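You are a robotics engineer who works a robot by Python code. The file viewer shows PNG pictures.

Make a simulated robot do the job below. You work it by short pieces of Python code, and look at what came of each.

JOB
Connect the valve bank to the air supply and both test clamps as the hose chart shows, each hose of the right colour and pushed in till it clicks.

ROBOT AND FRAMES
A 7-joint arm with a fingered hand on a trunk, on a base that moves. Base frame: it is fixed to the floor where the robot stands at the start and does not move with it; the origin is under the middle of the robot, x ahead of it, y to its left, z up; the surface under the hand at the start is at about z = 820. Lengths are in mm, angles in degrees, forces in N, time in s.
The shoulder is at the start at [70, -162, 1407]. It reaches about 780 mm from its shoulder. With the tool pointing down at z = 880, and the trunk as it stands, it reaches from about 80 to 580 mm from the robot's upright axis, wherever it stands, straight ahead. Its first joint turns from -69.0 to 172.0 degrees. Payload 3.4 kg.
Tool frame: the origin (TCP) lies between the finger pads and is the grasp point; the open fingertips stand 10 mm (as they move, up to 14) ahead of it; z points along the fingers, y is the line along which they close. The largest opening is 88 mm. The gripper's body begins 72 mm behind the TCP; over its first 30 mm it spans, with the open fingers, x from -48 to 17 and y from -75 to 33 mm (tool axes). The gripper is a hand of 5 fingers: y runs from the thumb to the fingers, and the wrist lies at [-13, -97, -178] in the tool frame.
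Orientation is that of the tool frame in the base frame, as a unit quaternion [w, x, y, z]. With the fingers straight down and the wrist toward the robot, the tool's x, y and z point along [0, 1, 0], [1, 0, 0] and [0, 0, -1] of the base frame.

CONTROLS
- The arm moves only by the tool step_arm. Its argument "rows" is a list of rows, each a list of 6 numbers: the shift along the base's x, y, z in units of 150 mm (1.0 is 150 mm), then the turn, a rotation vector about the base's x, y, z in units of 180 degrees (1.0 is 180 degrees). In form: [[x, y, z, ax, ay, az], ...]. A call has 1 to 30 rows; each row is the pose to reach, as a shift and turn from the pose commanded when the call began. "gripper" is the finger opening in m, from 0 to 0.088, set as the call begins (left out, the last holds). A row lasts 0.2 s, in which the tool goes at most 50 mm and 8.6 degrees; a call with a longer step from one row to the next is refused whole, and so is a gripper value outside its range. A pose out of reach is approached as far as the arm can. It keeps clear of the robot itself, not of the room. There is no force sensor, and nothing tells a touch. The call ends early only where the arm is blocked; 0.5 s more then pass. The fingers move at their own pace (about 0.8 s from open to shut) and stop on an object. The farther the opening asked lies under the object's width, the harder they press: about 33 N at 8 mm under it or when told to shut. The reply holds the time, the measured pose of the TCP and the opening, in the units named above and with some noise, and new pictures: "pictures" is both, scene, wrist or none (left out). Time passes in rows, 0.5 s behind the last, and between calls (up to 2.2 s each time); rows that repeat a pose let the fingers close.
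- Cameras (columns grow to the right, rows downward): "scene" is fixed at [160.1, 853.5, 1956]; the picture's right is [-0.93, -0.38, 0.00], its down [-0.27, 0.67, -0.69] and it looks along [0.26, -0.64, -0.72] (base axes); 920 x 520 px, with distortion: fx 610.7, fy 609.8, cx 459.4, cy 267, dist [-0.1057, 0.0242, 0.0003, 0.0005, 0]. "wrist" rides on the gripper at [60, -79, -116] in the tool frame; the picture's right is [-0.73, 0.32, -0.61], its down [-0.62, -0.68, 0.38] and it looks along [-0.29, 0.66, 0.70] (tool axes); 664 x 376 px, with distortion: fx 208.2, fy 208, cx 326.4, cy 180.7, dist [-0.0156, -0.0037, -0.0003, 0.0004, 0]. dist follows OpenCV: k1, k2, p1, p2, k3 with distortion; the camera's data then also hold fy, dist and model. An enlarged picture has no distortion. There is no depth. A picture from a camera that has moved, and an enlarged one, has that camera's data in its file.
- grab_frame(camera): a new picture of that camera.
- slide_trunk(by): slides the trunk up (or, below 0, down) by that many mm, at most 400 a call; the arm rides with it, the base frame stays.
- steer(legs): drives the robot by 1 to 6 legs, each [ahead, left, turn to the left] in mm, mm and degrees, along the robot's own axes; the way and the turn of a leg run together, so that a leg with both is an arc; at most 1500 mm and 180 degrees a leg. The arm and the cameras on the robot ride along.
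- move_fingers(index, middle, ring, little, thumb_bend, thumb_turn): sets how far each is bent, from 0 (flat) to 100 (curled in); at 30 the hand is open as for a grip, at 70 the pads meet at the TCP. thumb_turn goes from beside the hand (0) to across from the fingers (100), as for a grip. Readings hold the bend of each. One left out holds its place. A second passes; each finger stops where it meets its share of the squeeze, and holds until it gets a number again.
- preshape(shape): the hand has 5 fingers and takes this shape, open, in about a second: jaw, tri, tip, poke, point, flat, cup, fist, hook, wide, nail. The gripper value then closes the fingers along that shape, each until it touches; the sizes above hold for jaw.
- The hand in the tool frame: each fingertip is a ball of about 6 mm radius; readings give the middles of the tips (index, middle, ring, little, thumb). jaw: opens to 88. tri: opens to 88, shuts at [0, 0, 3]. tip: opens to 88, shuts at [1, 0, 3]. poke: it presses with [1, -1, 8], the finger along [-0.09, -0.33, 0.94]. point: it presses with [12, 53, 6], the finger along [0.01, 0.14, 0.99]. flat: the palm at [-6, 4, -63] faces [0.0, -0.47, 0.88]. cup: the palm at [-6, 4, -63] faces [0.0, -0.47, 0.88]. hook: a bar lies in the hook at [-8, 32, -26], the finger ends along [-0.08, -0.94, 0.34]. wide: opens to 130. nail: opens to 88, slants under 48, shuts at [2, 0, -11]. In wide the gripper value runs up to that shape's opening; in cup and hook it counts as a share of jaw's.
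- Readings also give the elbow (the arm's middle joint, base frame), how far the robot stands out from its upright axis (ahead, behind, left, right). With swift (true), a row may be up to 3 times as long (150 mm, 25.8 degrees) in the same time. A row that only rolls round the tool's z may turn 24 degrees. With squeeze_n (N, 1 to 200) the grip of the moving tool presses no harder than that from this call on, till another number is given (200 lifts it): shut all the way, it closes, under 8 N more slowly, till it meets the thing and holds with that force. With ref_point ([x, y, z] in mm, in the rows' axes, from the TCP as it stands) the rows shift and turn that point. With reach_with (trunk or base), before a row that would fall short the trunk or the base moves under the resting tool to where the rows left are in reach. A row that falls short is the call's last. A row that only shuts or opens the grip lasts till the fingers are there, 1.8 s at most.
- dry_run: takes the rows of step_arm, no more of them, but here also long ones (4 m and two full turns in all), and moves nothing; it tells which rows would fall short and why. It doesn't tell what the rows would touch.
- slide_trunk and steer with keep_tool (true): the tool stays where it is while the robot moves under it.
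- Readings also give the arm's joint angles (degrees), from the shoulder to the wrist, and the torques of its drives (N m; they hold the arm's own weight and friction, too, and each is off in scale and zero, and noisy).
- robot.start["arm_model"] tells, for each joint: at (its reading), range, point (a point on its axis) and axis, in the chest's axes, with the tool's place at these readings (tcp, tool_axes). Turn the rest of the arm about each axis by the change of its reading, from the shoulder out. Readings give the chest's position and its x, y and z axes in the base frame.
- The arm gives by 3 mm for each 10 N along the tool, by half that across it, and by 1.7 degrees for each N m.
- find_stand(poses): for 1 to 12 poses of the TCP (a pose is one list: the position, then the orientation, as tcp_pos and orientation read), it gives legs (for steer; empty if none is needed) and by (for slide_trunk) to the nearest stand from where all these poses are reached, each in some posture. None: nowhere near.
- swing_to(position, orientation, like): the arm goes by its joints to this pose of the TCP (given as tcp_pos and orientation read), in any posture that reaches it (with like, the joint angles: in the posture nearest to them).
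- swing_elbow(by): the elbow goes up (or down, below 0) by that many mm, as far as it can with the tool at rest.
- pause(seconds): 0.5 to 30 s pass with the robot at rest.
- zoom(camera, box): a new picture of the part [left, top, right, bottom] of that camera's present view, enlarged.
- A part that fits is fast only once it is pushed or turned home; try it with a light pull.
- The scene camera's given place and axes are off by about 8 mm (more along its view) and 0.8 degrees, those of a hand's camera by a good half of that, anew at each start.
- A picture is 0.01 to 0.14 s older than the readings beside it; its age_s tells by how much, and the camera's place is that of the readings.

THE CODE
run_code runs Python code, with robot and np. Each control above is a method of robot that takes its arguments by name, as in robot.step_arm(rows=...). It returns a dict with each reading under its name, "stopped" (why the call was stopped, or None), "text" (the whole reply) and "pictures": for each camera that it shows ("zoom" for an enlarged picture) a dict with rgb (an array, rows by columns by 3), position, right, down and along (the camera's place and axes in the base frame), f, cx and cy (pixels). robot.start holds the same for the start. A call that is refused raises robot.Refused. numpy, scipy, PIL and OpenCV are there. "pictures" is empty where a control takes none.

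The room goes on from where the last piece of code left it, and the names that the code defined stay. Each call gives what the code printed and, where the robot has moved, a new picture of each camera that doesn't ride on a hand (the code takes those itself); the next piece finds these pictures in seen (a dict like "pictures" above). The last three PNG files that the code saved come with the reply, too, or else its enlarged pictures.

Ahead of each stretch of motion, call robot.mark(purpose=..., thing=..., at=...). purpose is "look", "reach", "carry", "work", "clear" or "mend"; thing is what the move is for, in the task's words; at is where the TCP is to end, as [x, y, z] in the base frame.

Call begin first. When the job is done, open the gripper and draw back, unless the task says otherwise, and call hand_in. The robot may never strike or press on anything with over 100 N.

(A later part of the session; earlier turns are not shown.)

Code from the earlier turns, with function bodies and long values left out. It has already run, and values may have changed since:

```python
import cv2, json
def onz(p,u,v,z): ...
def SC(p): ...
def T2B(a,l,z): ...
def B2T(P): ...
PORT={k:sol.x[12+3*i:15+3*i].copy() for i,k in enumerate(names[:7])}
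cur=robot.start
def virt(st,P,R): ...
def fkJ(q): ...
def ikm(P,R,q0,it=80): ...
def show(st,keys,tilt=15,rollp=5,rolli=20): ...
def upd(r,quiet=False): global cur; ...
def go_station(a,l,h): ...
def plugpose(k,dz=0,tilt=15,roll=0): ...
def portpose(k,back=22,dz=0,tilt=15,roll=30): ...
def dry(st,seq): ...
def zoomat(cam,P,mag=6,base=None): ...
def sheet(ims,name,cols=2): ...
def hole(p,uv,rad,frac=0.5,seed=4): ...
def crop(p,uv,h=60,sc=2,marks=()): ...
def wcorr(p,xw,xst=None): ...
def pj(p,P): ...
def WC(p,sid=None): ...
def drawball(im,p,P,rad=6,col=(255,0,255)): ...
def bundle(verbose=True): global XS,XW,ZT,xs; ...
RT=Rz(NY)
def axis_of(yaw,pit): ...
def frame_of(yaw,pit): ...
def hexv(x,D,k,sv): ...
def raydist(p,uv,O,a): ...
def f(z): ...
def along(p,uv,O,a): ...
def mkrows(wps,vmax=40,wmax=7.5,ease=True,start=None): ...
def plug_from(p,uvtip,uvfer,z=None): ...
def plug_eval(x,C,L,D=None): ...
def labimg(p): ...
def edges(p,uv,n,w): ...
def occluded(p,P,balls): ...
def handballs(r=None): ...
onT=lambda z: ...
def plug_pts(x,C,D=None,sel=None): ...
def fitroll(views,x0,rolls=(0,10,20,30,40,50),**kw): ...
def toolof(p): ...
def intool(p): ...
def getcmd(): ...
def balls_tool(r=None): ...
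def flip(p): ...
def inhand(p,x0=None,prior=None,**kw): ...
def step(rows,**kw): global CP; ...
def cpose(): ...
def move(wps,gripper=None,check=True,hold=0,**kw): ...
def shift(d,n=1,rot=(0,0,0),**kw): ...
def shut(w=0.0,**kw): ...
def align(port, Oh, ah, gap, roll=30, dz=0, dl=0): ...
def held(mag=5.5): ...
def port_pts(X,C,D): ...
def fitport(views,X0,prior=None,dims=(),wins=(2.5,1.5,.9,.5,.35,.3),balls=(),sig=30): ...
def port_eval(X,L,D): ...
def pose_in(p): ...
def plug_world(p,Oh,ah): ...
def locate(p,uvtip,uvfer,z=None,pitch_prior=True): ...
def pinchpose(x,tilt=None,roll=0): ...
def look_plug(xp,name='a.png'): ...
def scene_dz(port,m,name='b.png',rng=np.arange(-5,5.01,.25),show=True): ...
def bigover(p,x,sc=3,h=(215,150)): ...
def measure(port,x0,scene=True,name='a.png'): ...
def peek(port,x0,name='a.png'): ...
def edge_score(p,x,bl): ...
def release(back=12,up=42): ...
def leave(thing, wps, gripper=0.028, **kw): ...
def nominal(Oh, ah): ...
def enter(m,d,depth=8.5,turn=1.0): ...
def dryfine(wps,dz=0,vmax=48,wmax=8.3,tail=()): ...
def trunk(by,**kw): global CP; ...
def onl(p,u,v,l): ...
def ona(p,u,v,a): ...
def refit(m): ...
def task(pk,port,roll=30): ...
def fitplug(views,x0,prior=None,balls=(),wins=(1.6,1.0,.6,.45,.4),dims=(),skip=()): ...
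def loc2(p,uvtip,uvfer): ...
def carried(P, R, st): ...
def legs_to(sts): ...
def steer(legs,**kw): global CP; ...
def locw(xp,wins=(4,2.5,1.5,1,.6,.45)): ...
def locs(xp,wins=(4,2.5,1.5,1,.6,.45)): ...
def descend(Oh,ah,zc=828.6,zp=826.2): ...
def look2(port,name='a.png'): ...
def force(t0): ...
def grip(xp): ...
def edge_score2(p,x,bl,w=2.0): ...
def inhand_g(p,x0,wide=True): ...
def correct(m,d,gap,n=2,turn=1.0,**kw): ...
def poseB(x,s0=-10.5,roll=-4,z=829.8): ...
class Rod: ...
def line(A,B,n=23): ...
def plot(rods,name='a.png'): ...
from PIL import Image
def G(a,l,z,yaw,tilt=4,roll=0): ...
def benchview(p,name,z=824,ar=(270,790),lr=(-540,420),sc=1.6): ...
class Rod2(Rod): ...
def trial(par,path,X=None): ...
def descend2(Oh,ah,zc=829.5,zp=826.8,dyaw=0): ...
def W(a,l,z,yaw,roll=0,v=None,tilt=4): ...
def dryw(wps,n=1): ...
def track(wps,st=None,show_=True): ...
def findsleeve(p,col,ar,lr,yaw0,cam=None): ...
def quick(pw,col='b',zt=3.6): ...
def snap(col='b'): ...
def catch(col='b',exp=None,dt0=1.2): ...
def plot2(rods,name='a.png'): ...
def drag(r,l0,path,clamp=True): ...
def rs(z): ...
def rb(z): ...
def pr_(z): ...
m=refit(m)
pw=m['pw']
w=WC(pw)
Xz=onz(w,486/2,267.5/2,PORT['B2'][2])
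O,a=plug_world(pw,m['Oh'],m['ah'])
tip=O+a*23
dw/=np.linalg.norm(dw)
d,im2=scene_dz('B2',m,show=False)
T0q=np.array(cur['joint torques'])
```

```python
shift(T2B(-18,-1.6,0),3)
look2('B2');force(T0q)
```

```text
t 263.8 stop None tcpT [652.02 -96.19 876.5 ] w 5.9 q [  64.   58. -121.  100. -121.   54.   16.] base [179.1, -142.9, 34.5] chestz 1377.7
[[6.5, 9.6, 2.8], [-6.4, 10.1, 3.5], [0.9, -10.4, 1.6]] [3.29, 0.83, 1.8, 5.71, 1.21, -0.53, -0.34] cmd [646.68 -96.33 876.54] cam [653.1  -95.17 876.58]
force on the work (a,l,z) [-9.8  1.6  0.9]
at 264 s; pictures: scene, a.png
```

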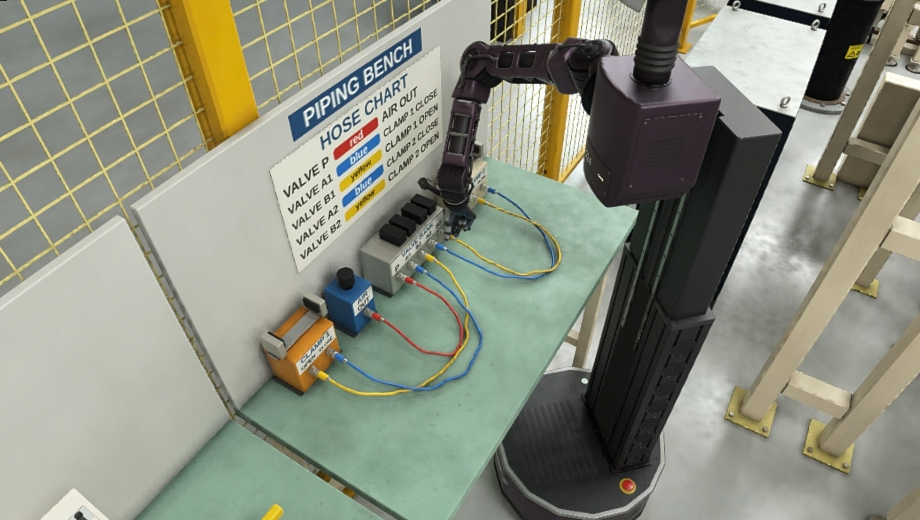

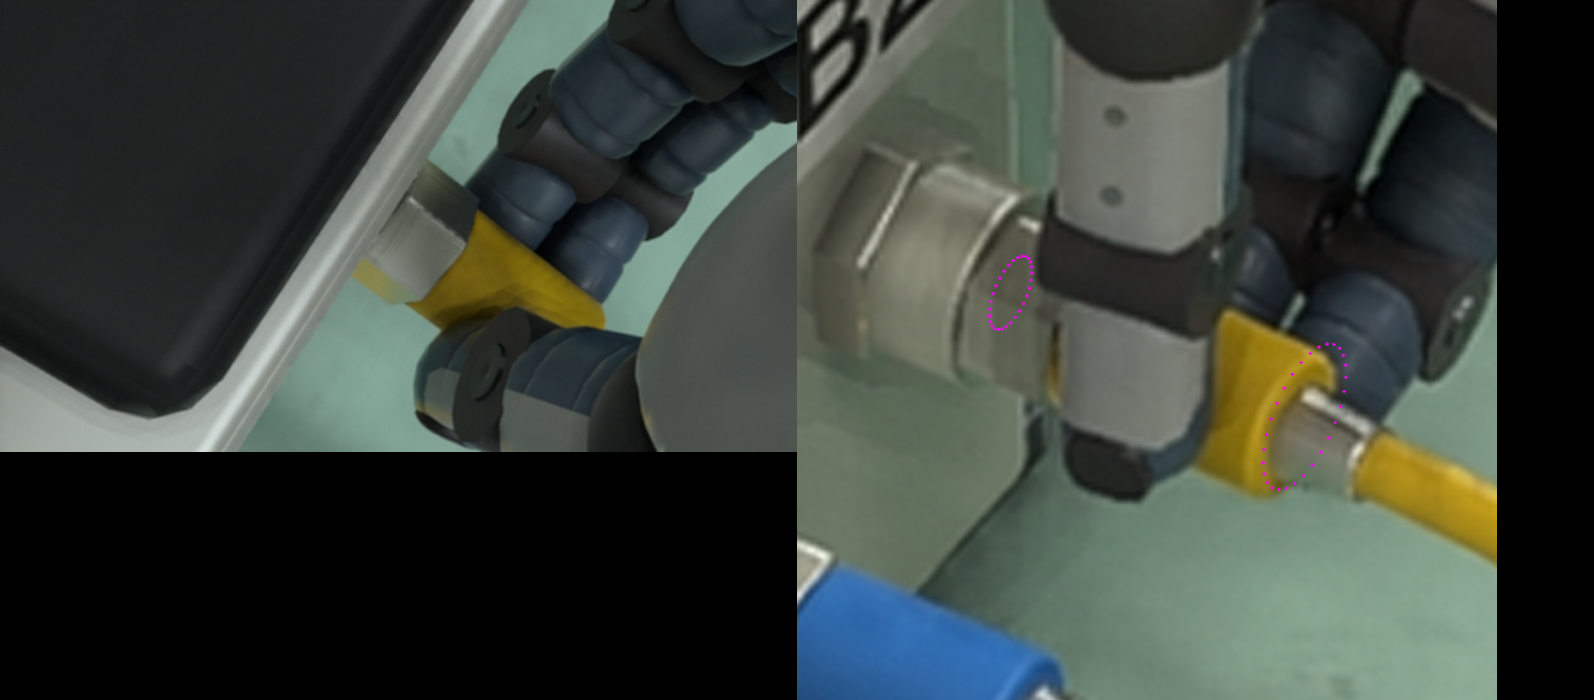

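```python
wps=[W(585,-170,965,-3,26),W(480,-330,1010,-15,26)]
if leave('yellow hose in VALVE B2',wps):
    robot.mark(purpose='clear',thing='the finished hoses',at=[float(c) for c in wps[-1][0]])
    r=move(wps,gripper=0.08)
ims=[];t=np.linspace(0,2*np.pi,30)[:,None]
for k in PORT:
    ps=zoomat('scene',PORT[k]);S_=SC(ps);Xs=PORT[k];c=pj(S_,Xs-RT[:,0]*14);im=np.ascontiguousarray(crop(ps,c,70,3))
    for uv in pj(S_,Xs-RT[:,0]*30+6.7*(np.cos(t)*RT[:,1]+np.sin(t)*RT[:,2])):
        u=(uv-c+70)*3;cv2.circle(im,(int(u[0]),int(u[1])),1,(255,0,255),-1)
    cv2.putText(im,k,(8,28),0,.9,(255,255,255),2);ims.append(im)
sheet(ims,'a.png',4)
Image.fromarray(cv2.resize(zoomat('scene',T2B(640,20,930),mag=1.9)['rgb'],None,fx=2,fy=2,interpolation=cv2.INTER_CUBIC)).save('b.png')
benchview(zoomat('scene',T2B(530,-60,830),mag=1.8),'c.png',lr=(-540,460),sc=1.6);
```

```text
NOT MOVED would fall short: row 10, 11, 12 (row 10: joint 4 at its end (1 is at the shoulder); short by 20.0 mm and 1.0 degrees; another posture of the arm reaches the last pose; with reach_with the robot looks for a place from which the rows are in reach)
at 264 s; pictures: scene, a.png, b.png, c.png
```

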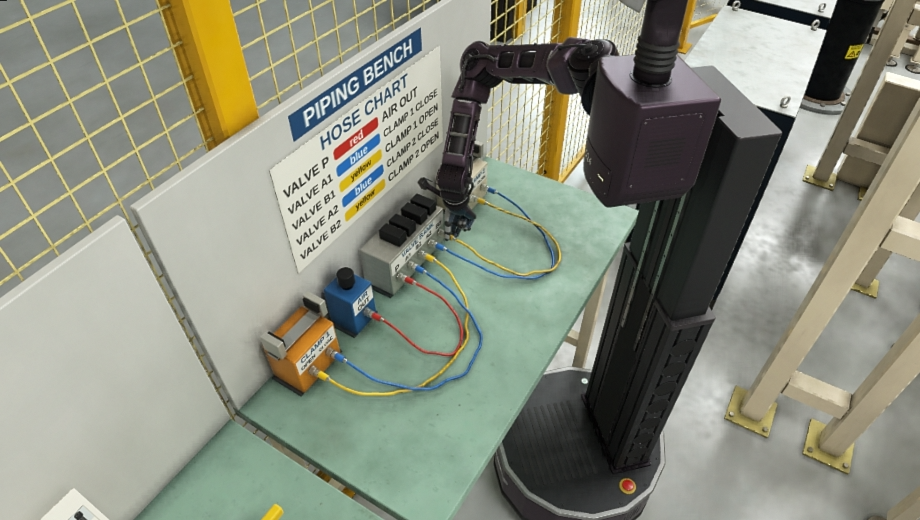

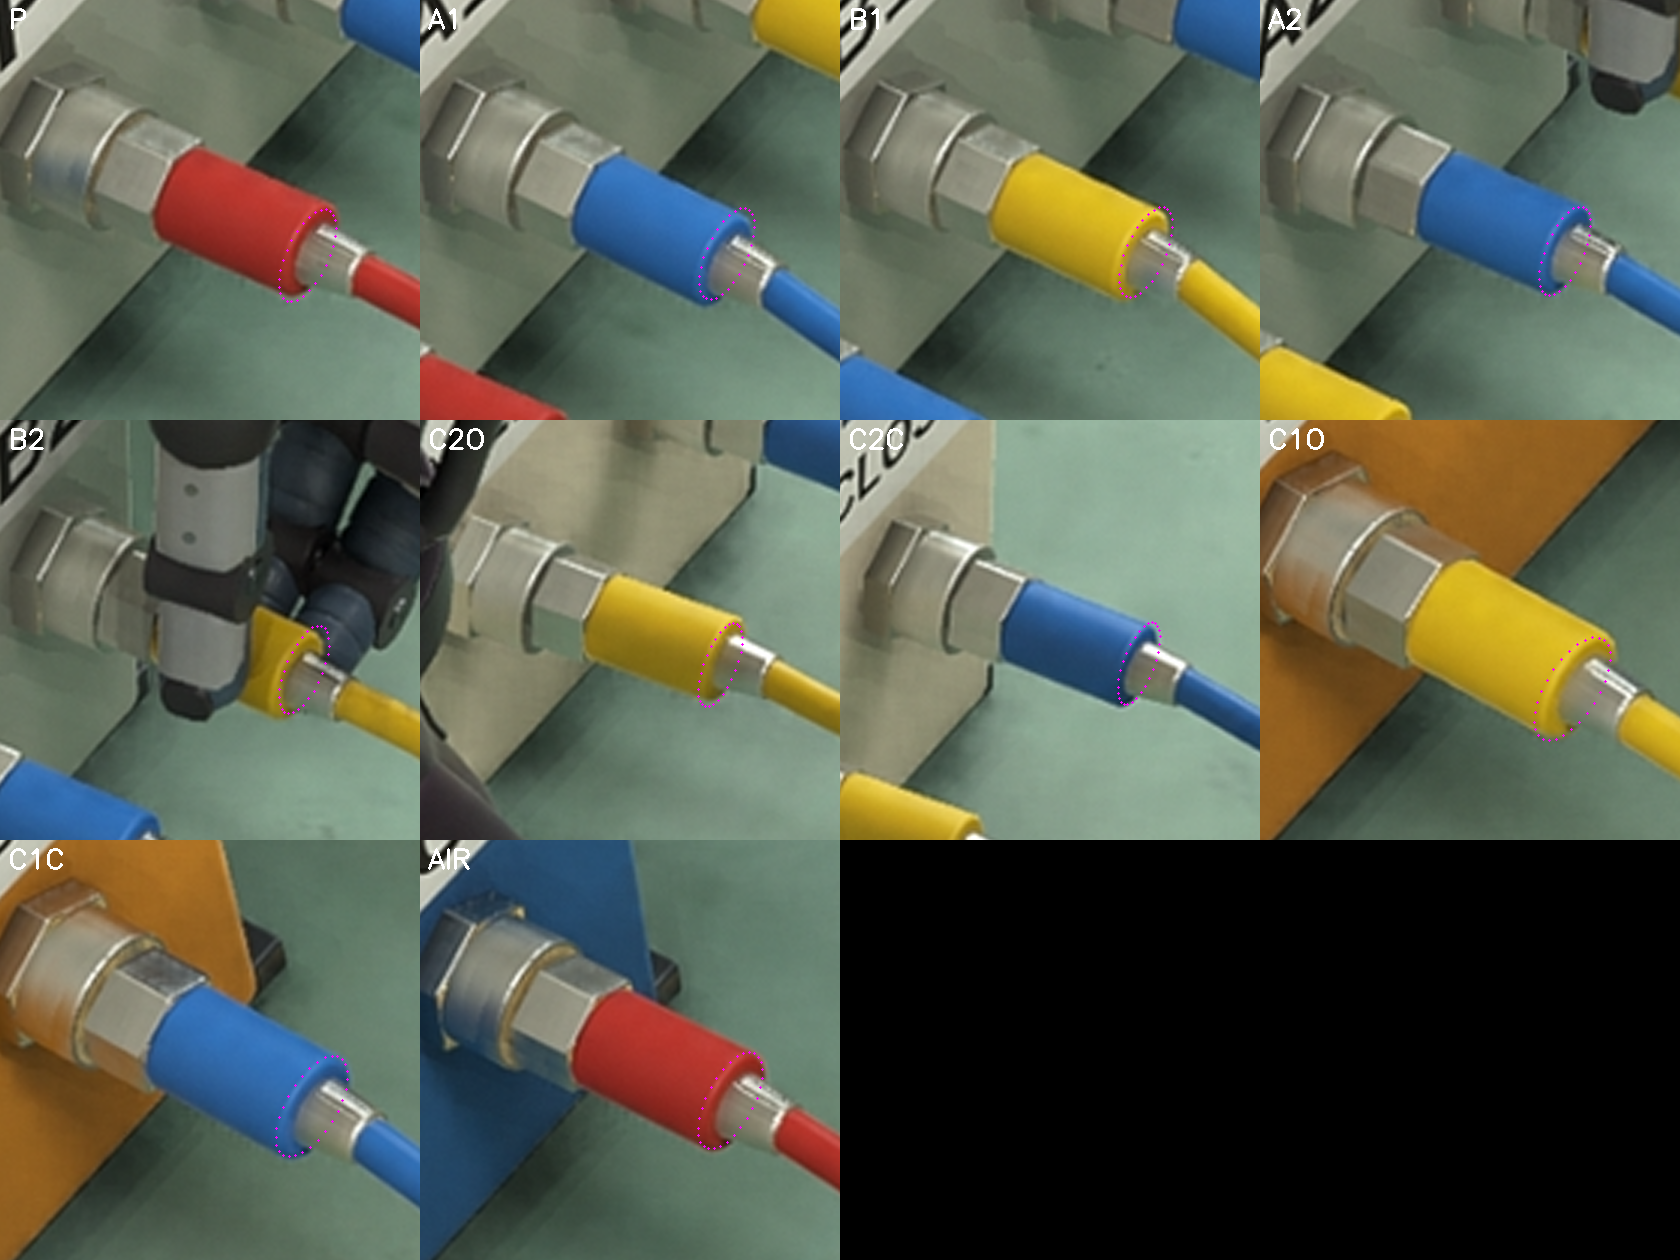

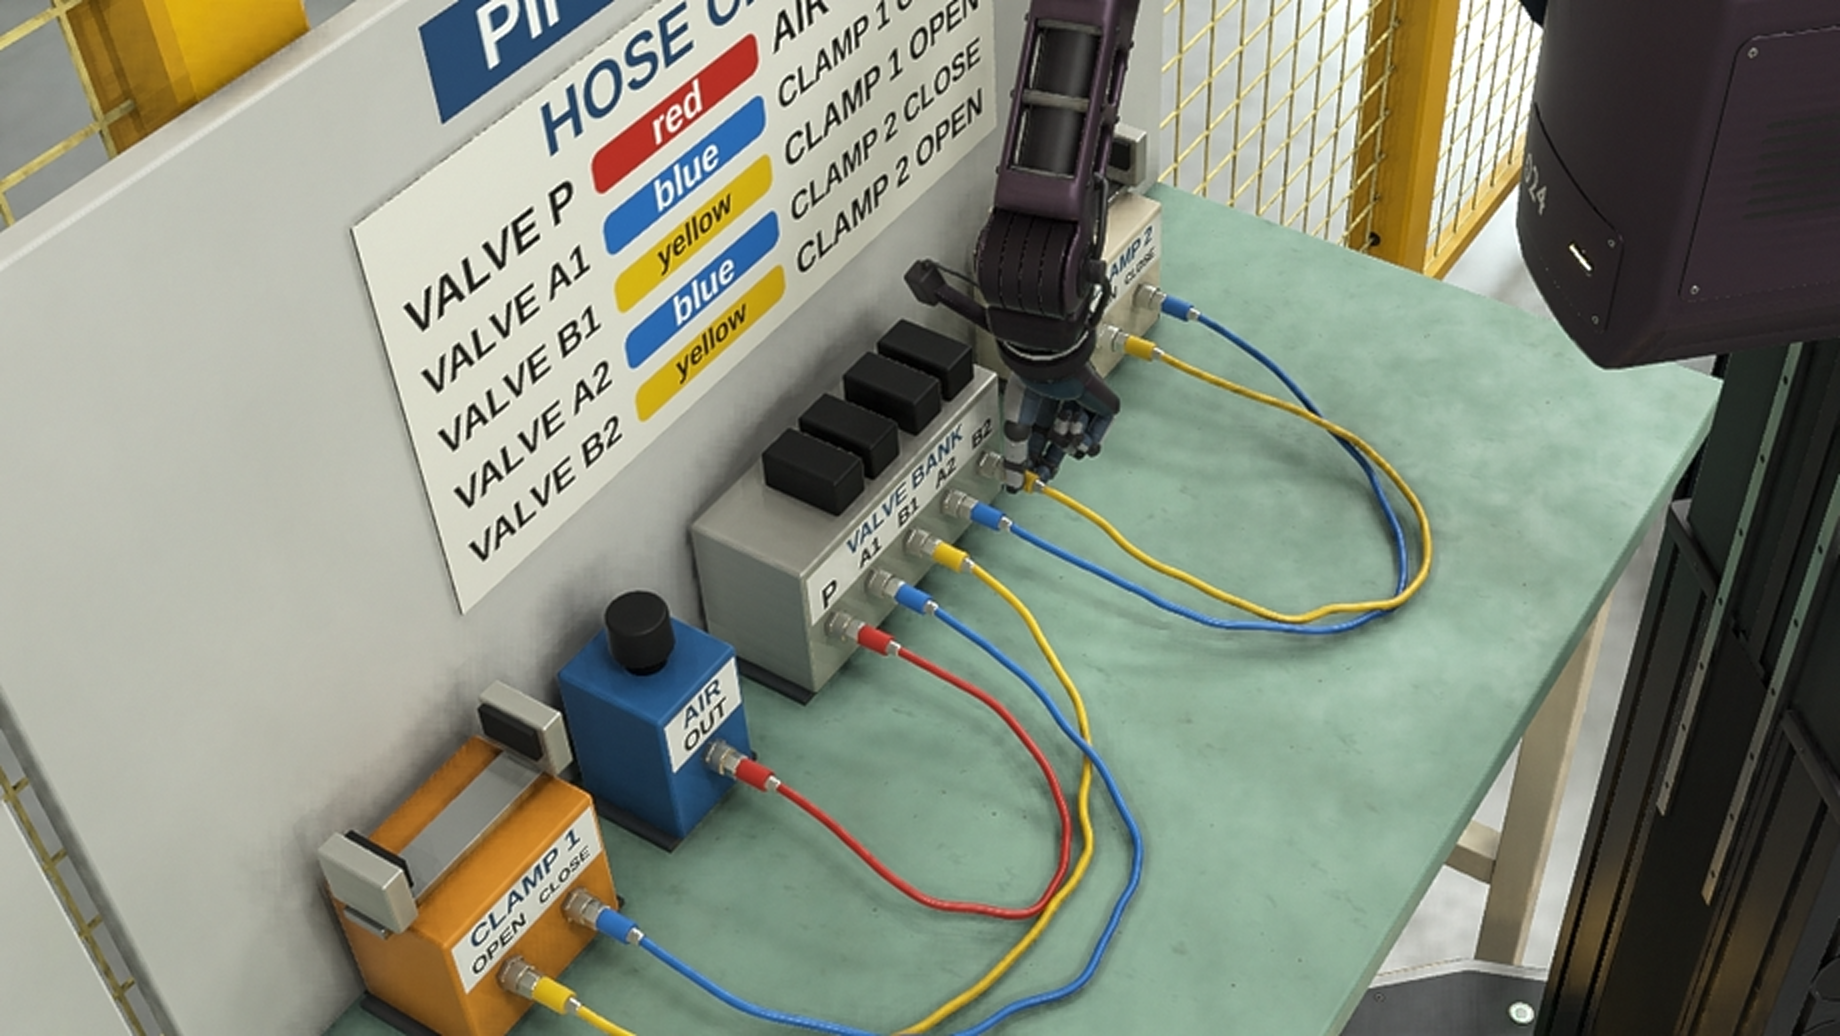

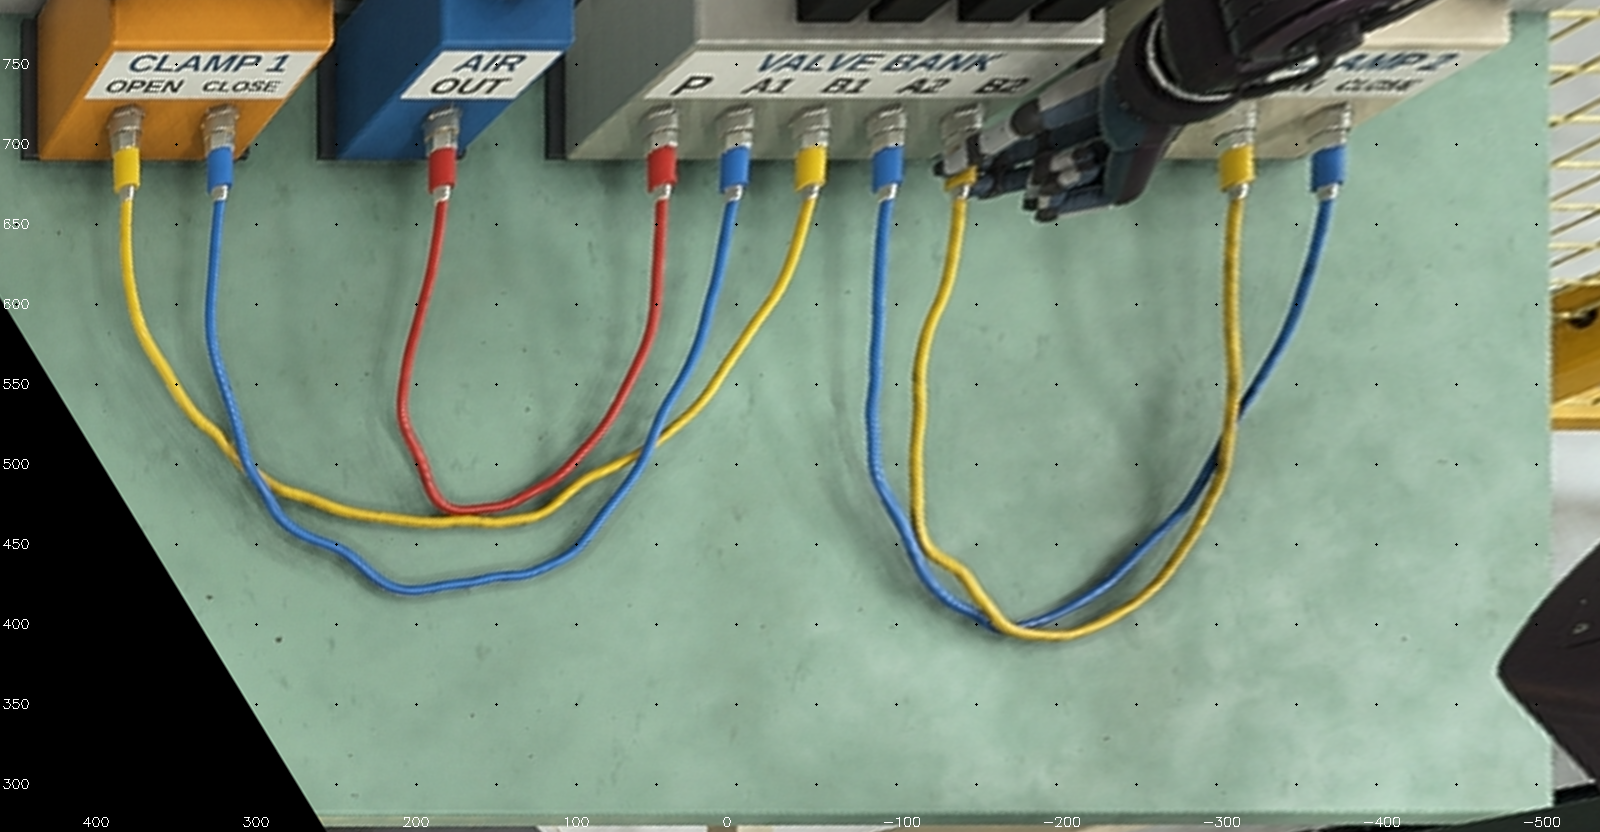

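```python
for e in ((500,-60,985,0,20),(510,-40,985,0,20),(520,-20,990,0,20),(530,-60,970,0,20)):
    wps=[W(590,-95,955,0,24),W(*e)]
    if 'every row' in dryw([W(632,-103,917,0,26)]+wps): break
print(e)
if leave('yellow hose in VALVE B2',wps):
    robot.mark(purpose='clear',thing='the finished hoses',at=[float(c) for c in wps[-1][0]])
    r=move(wps,gripper=0.08)
    ims=[]
    for k in PORT:
        ps=zoomat('scene',PORT[k]);S_=SC(ps);Xs=PORT[k];c=pj(S_,Xs-RT[:,0]*14);im=np.ascontiguousarray(crop(ps,c,70,3))
        for uv in pj(S_,Xs-RT[:,0]*30+6.7*(np.cos(t)*RT[:,1]+np.sin(t)*RT[:,2])):
            u=(uv-c+70)*3;cv2.circle(im,(int(u[0]),int(u[1])),1,(255,0,255),-1)
        cv2.putText(im,k,(8,28),0,.9,(255,255,255),2);ims.append(im)
    sheet(ims,'a.png',4)
    Image.fromarray(cv2.resize(zoomat('scene',T2B(640,20,930),mag=1.7)['rgb'],None,fx=2,fy=2,interpolation=cv2.INTER_CUBIC)).save('b.png')
    Image.fromarray(robot.grab_frame(camera='wrist')['pictures']['wrist']['rgb']).resize((1328,752),Image.BICUBIC).save('c.png')
```

```text
(500, -60, 985, 0, 20)
t 265.1 stop None tcpT [ 634.16 -113.03  914.5 ] w 29.4 q [  67.   65. -121.  111. -124.   59.   18.] base [178.7, -142.9, 34.5] chestz 1379.2
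t 266.7 stop None tcpT [499.42 -59.66 986.  ] w 79.5 q [  78.   42. -131.  136. -122.   78.   58.] base [178.8, -142.9, 34.5] chestz 1377.1
  rows 5 err [-0.58  0.34  1.  ] [-0.17 -0.14  0.22]
at 267 s; pictures: scene, a.png, b.png, c.png
```

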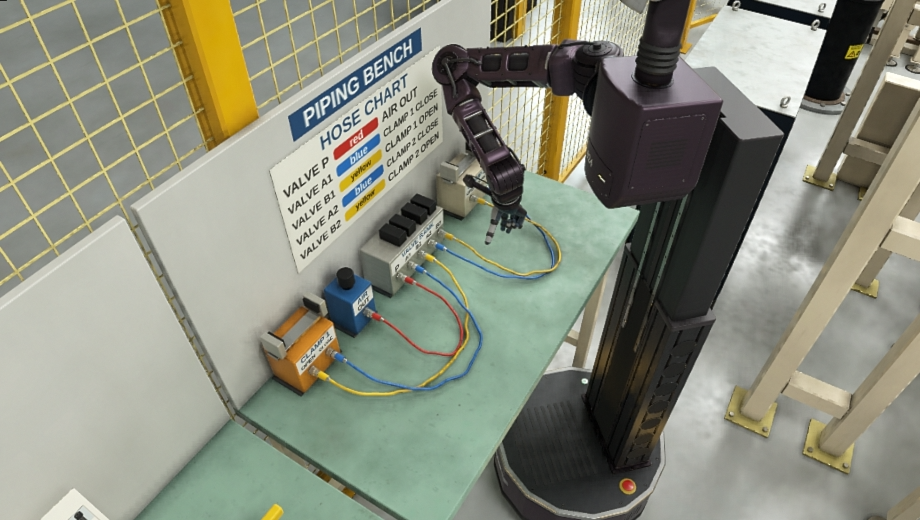

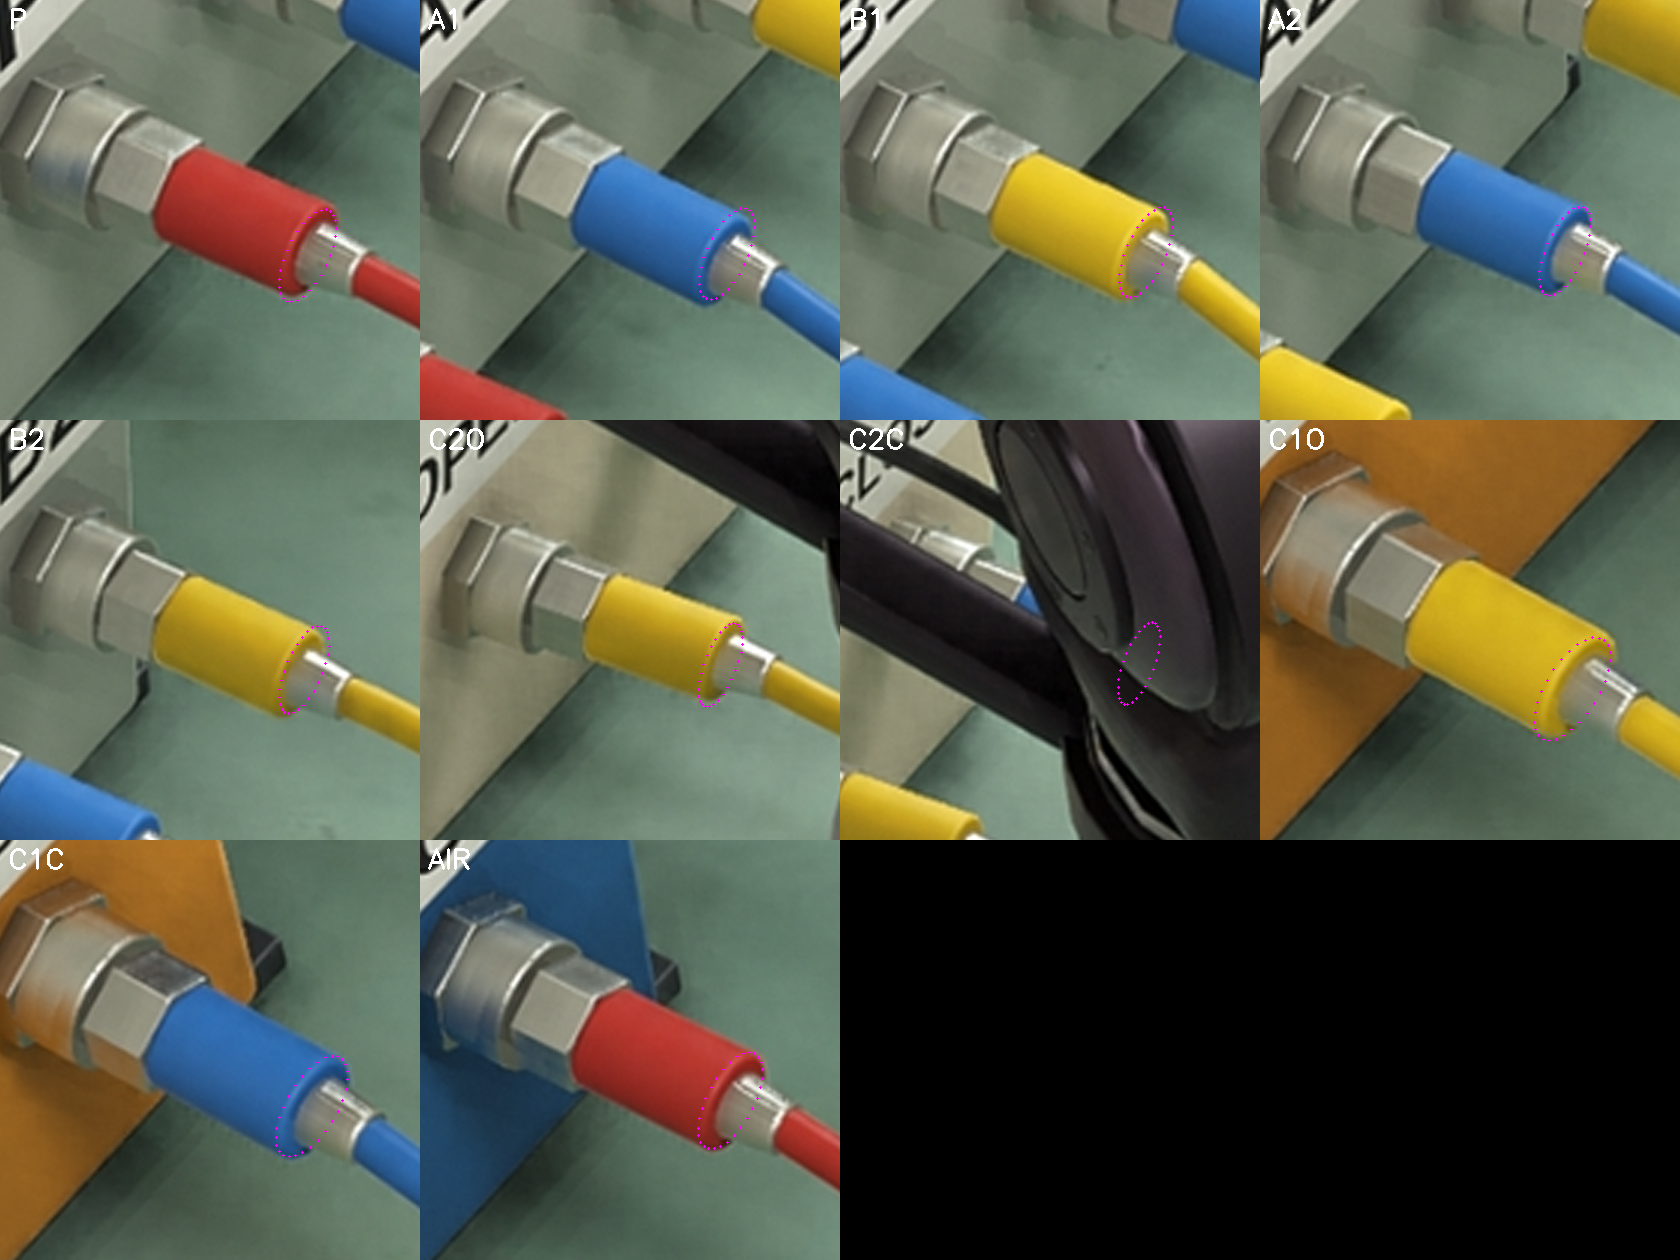

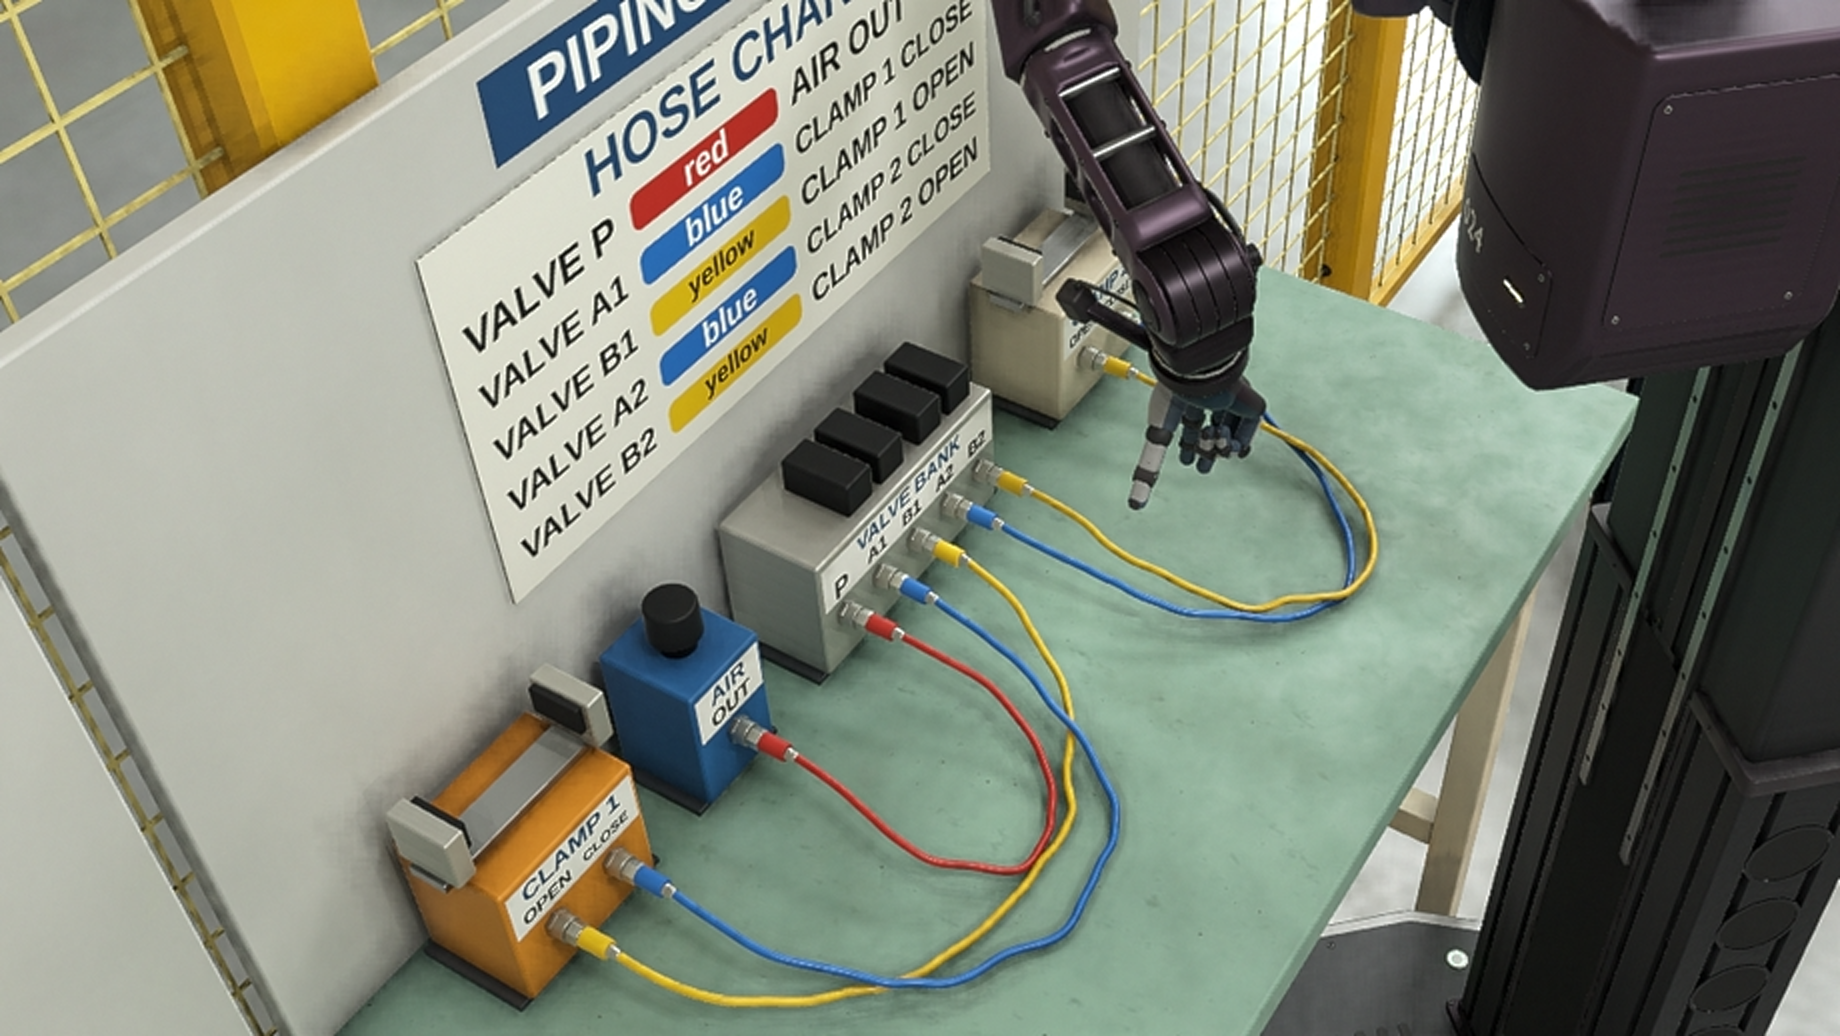

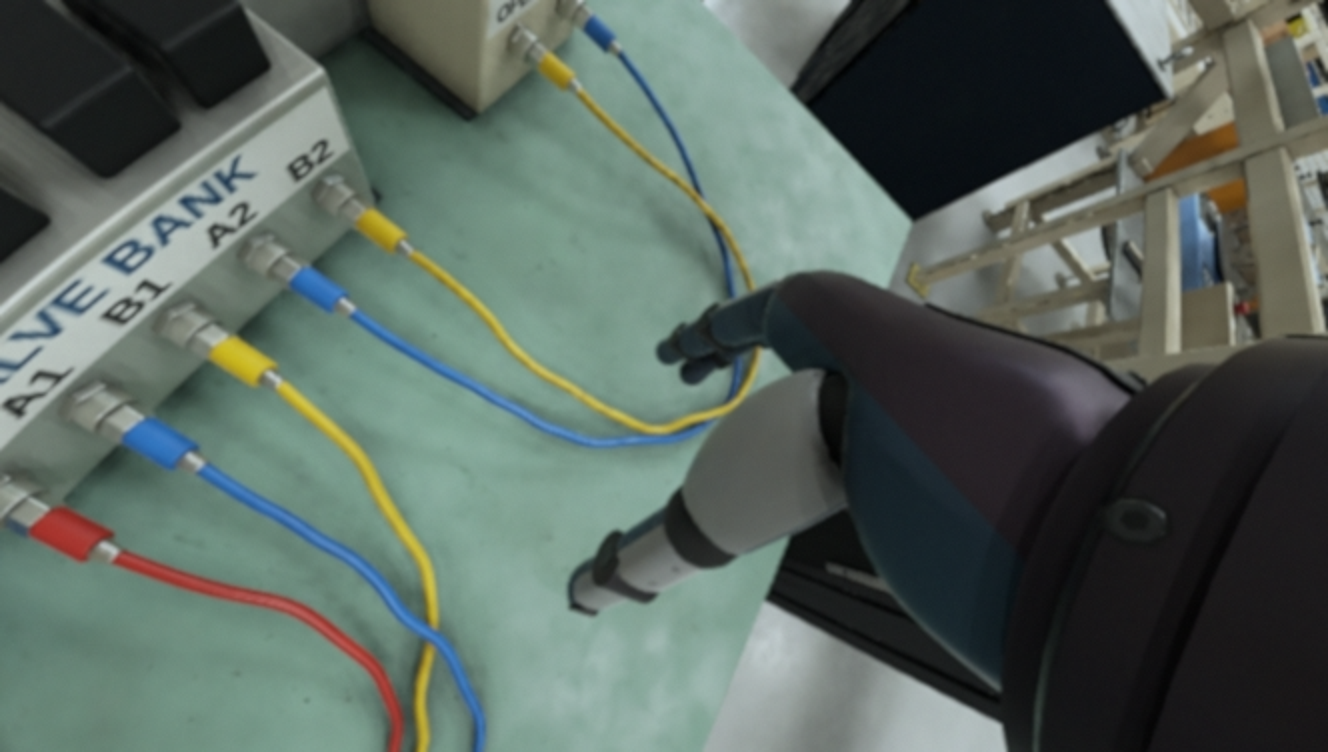

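Request:
hand_in()

```text
Handed in.
```

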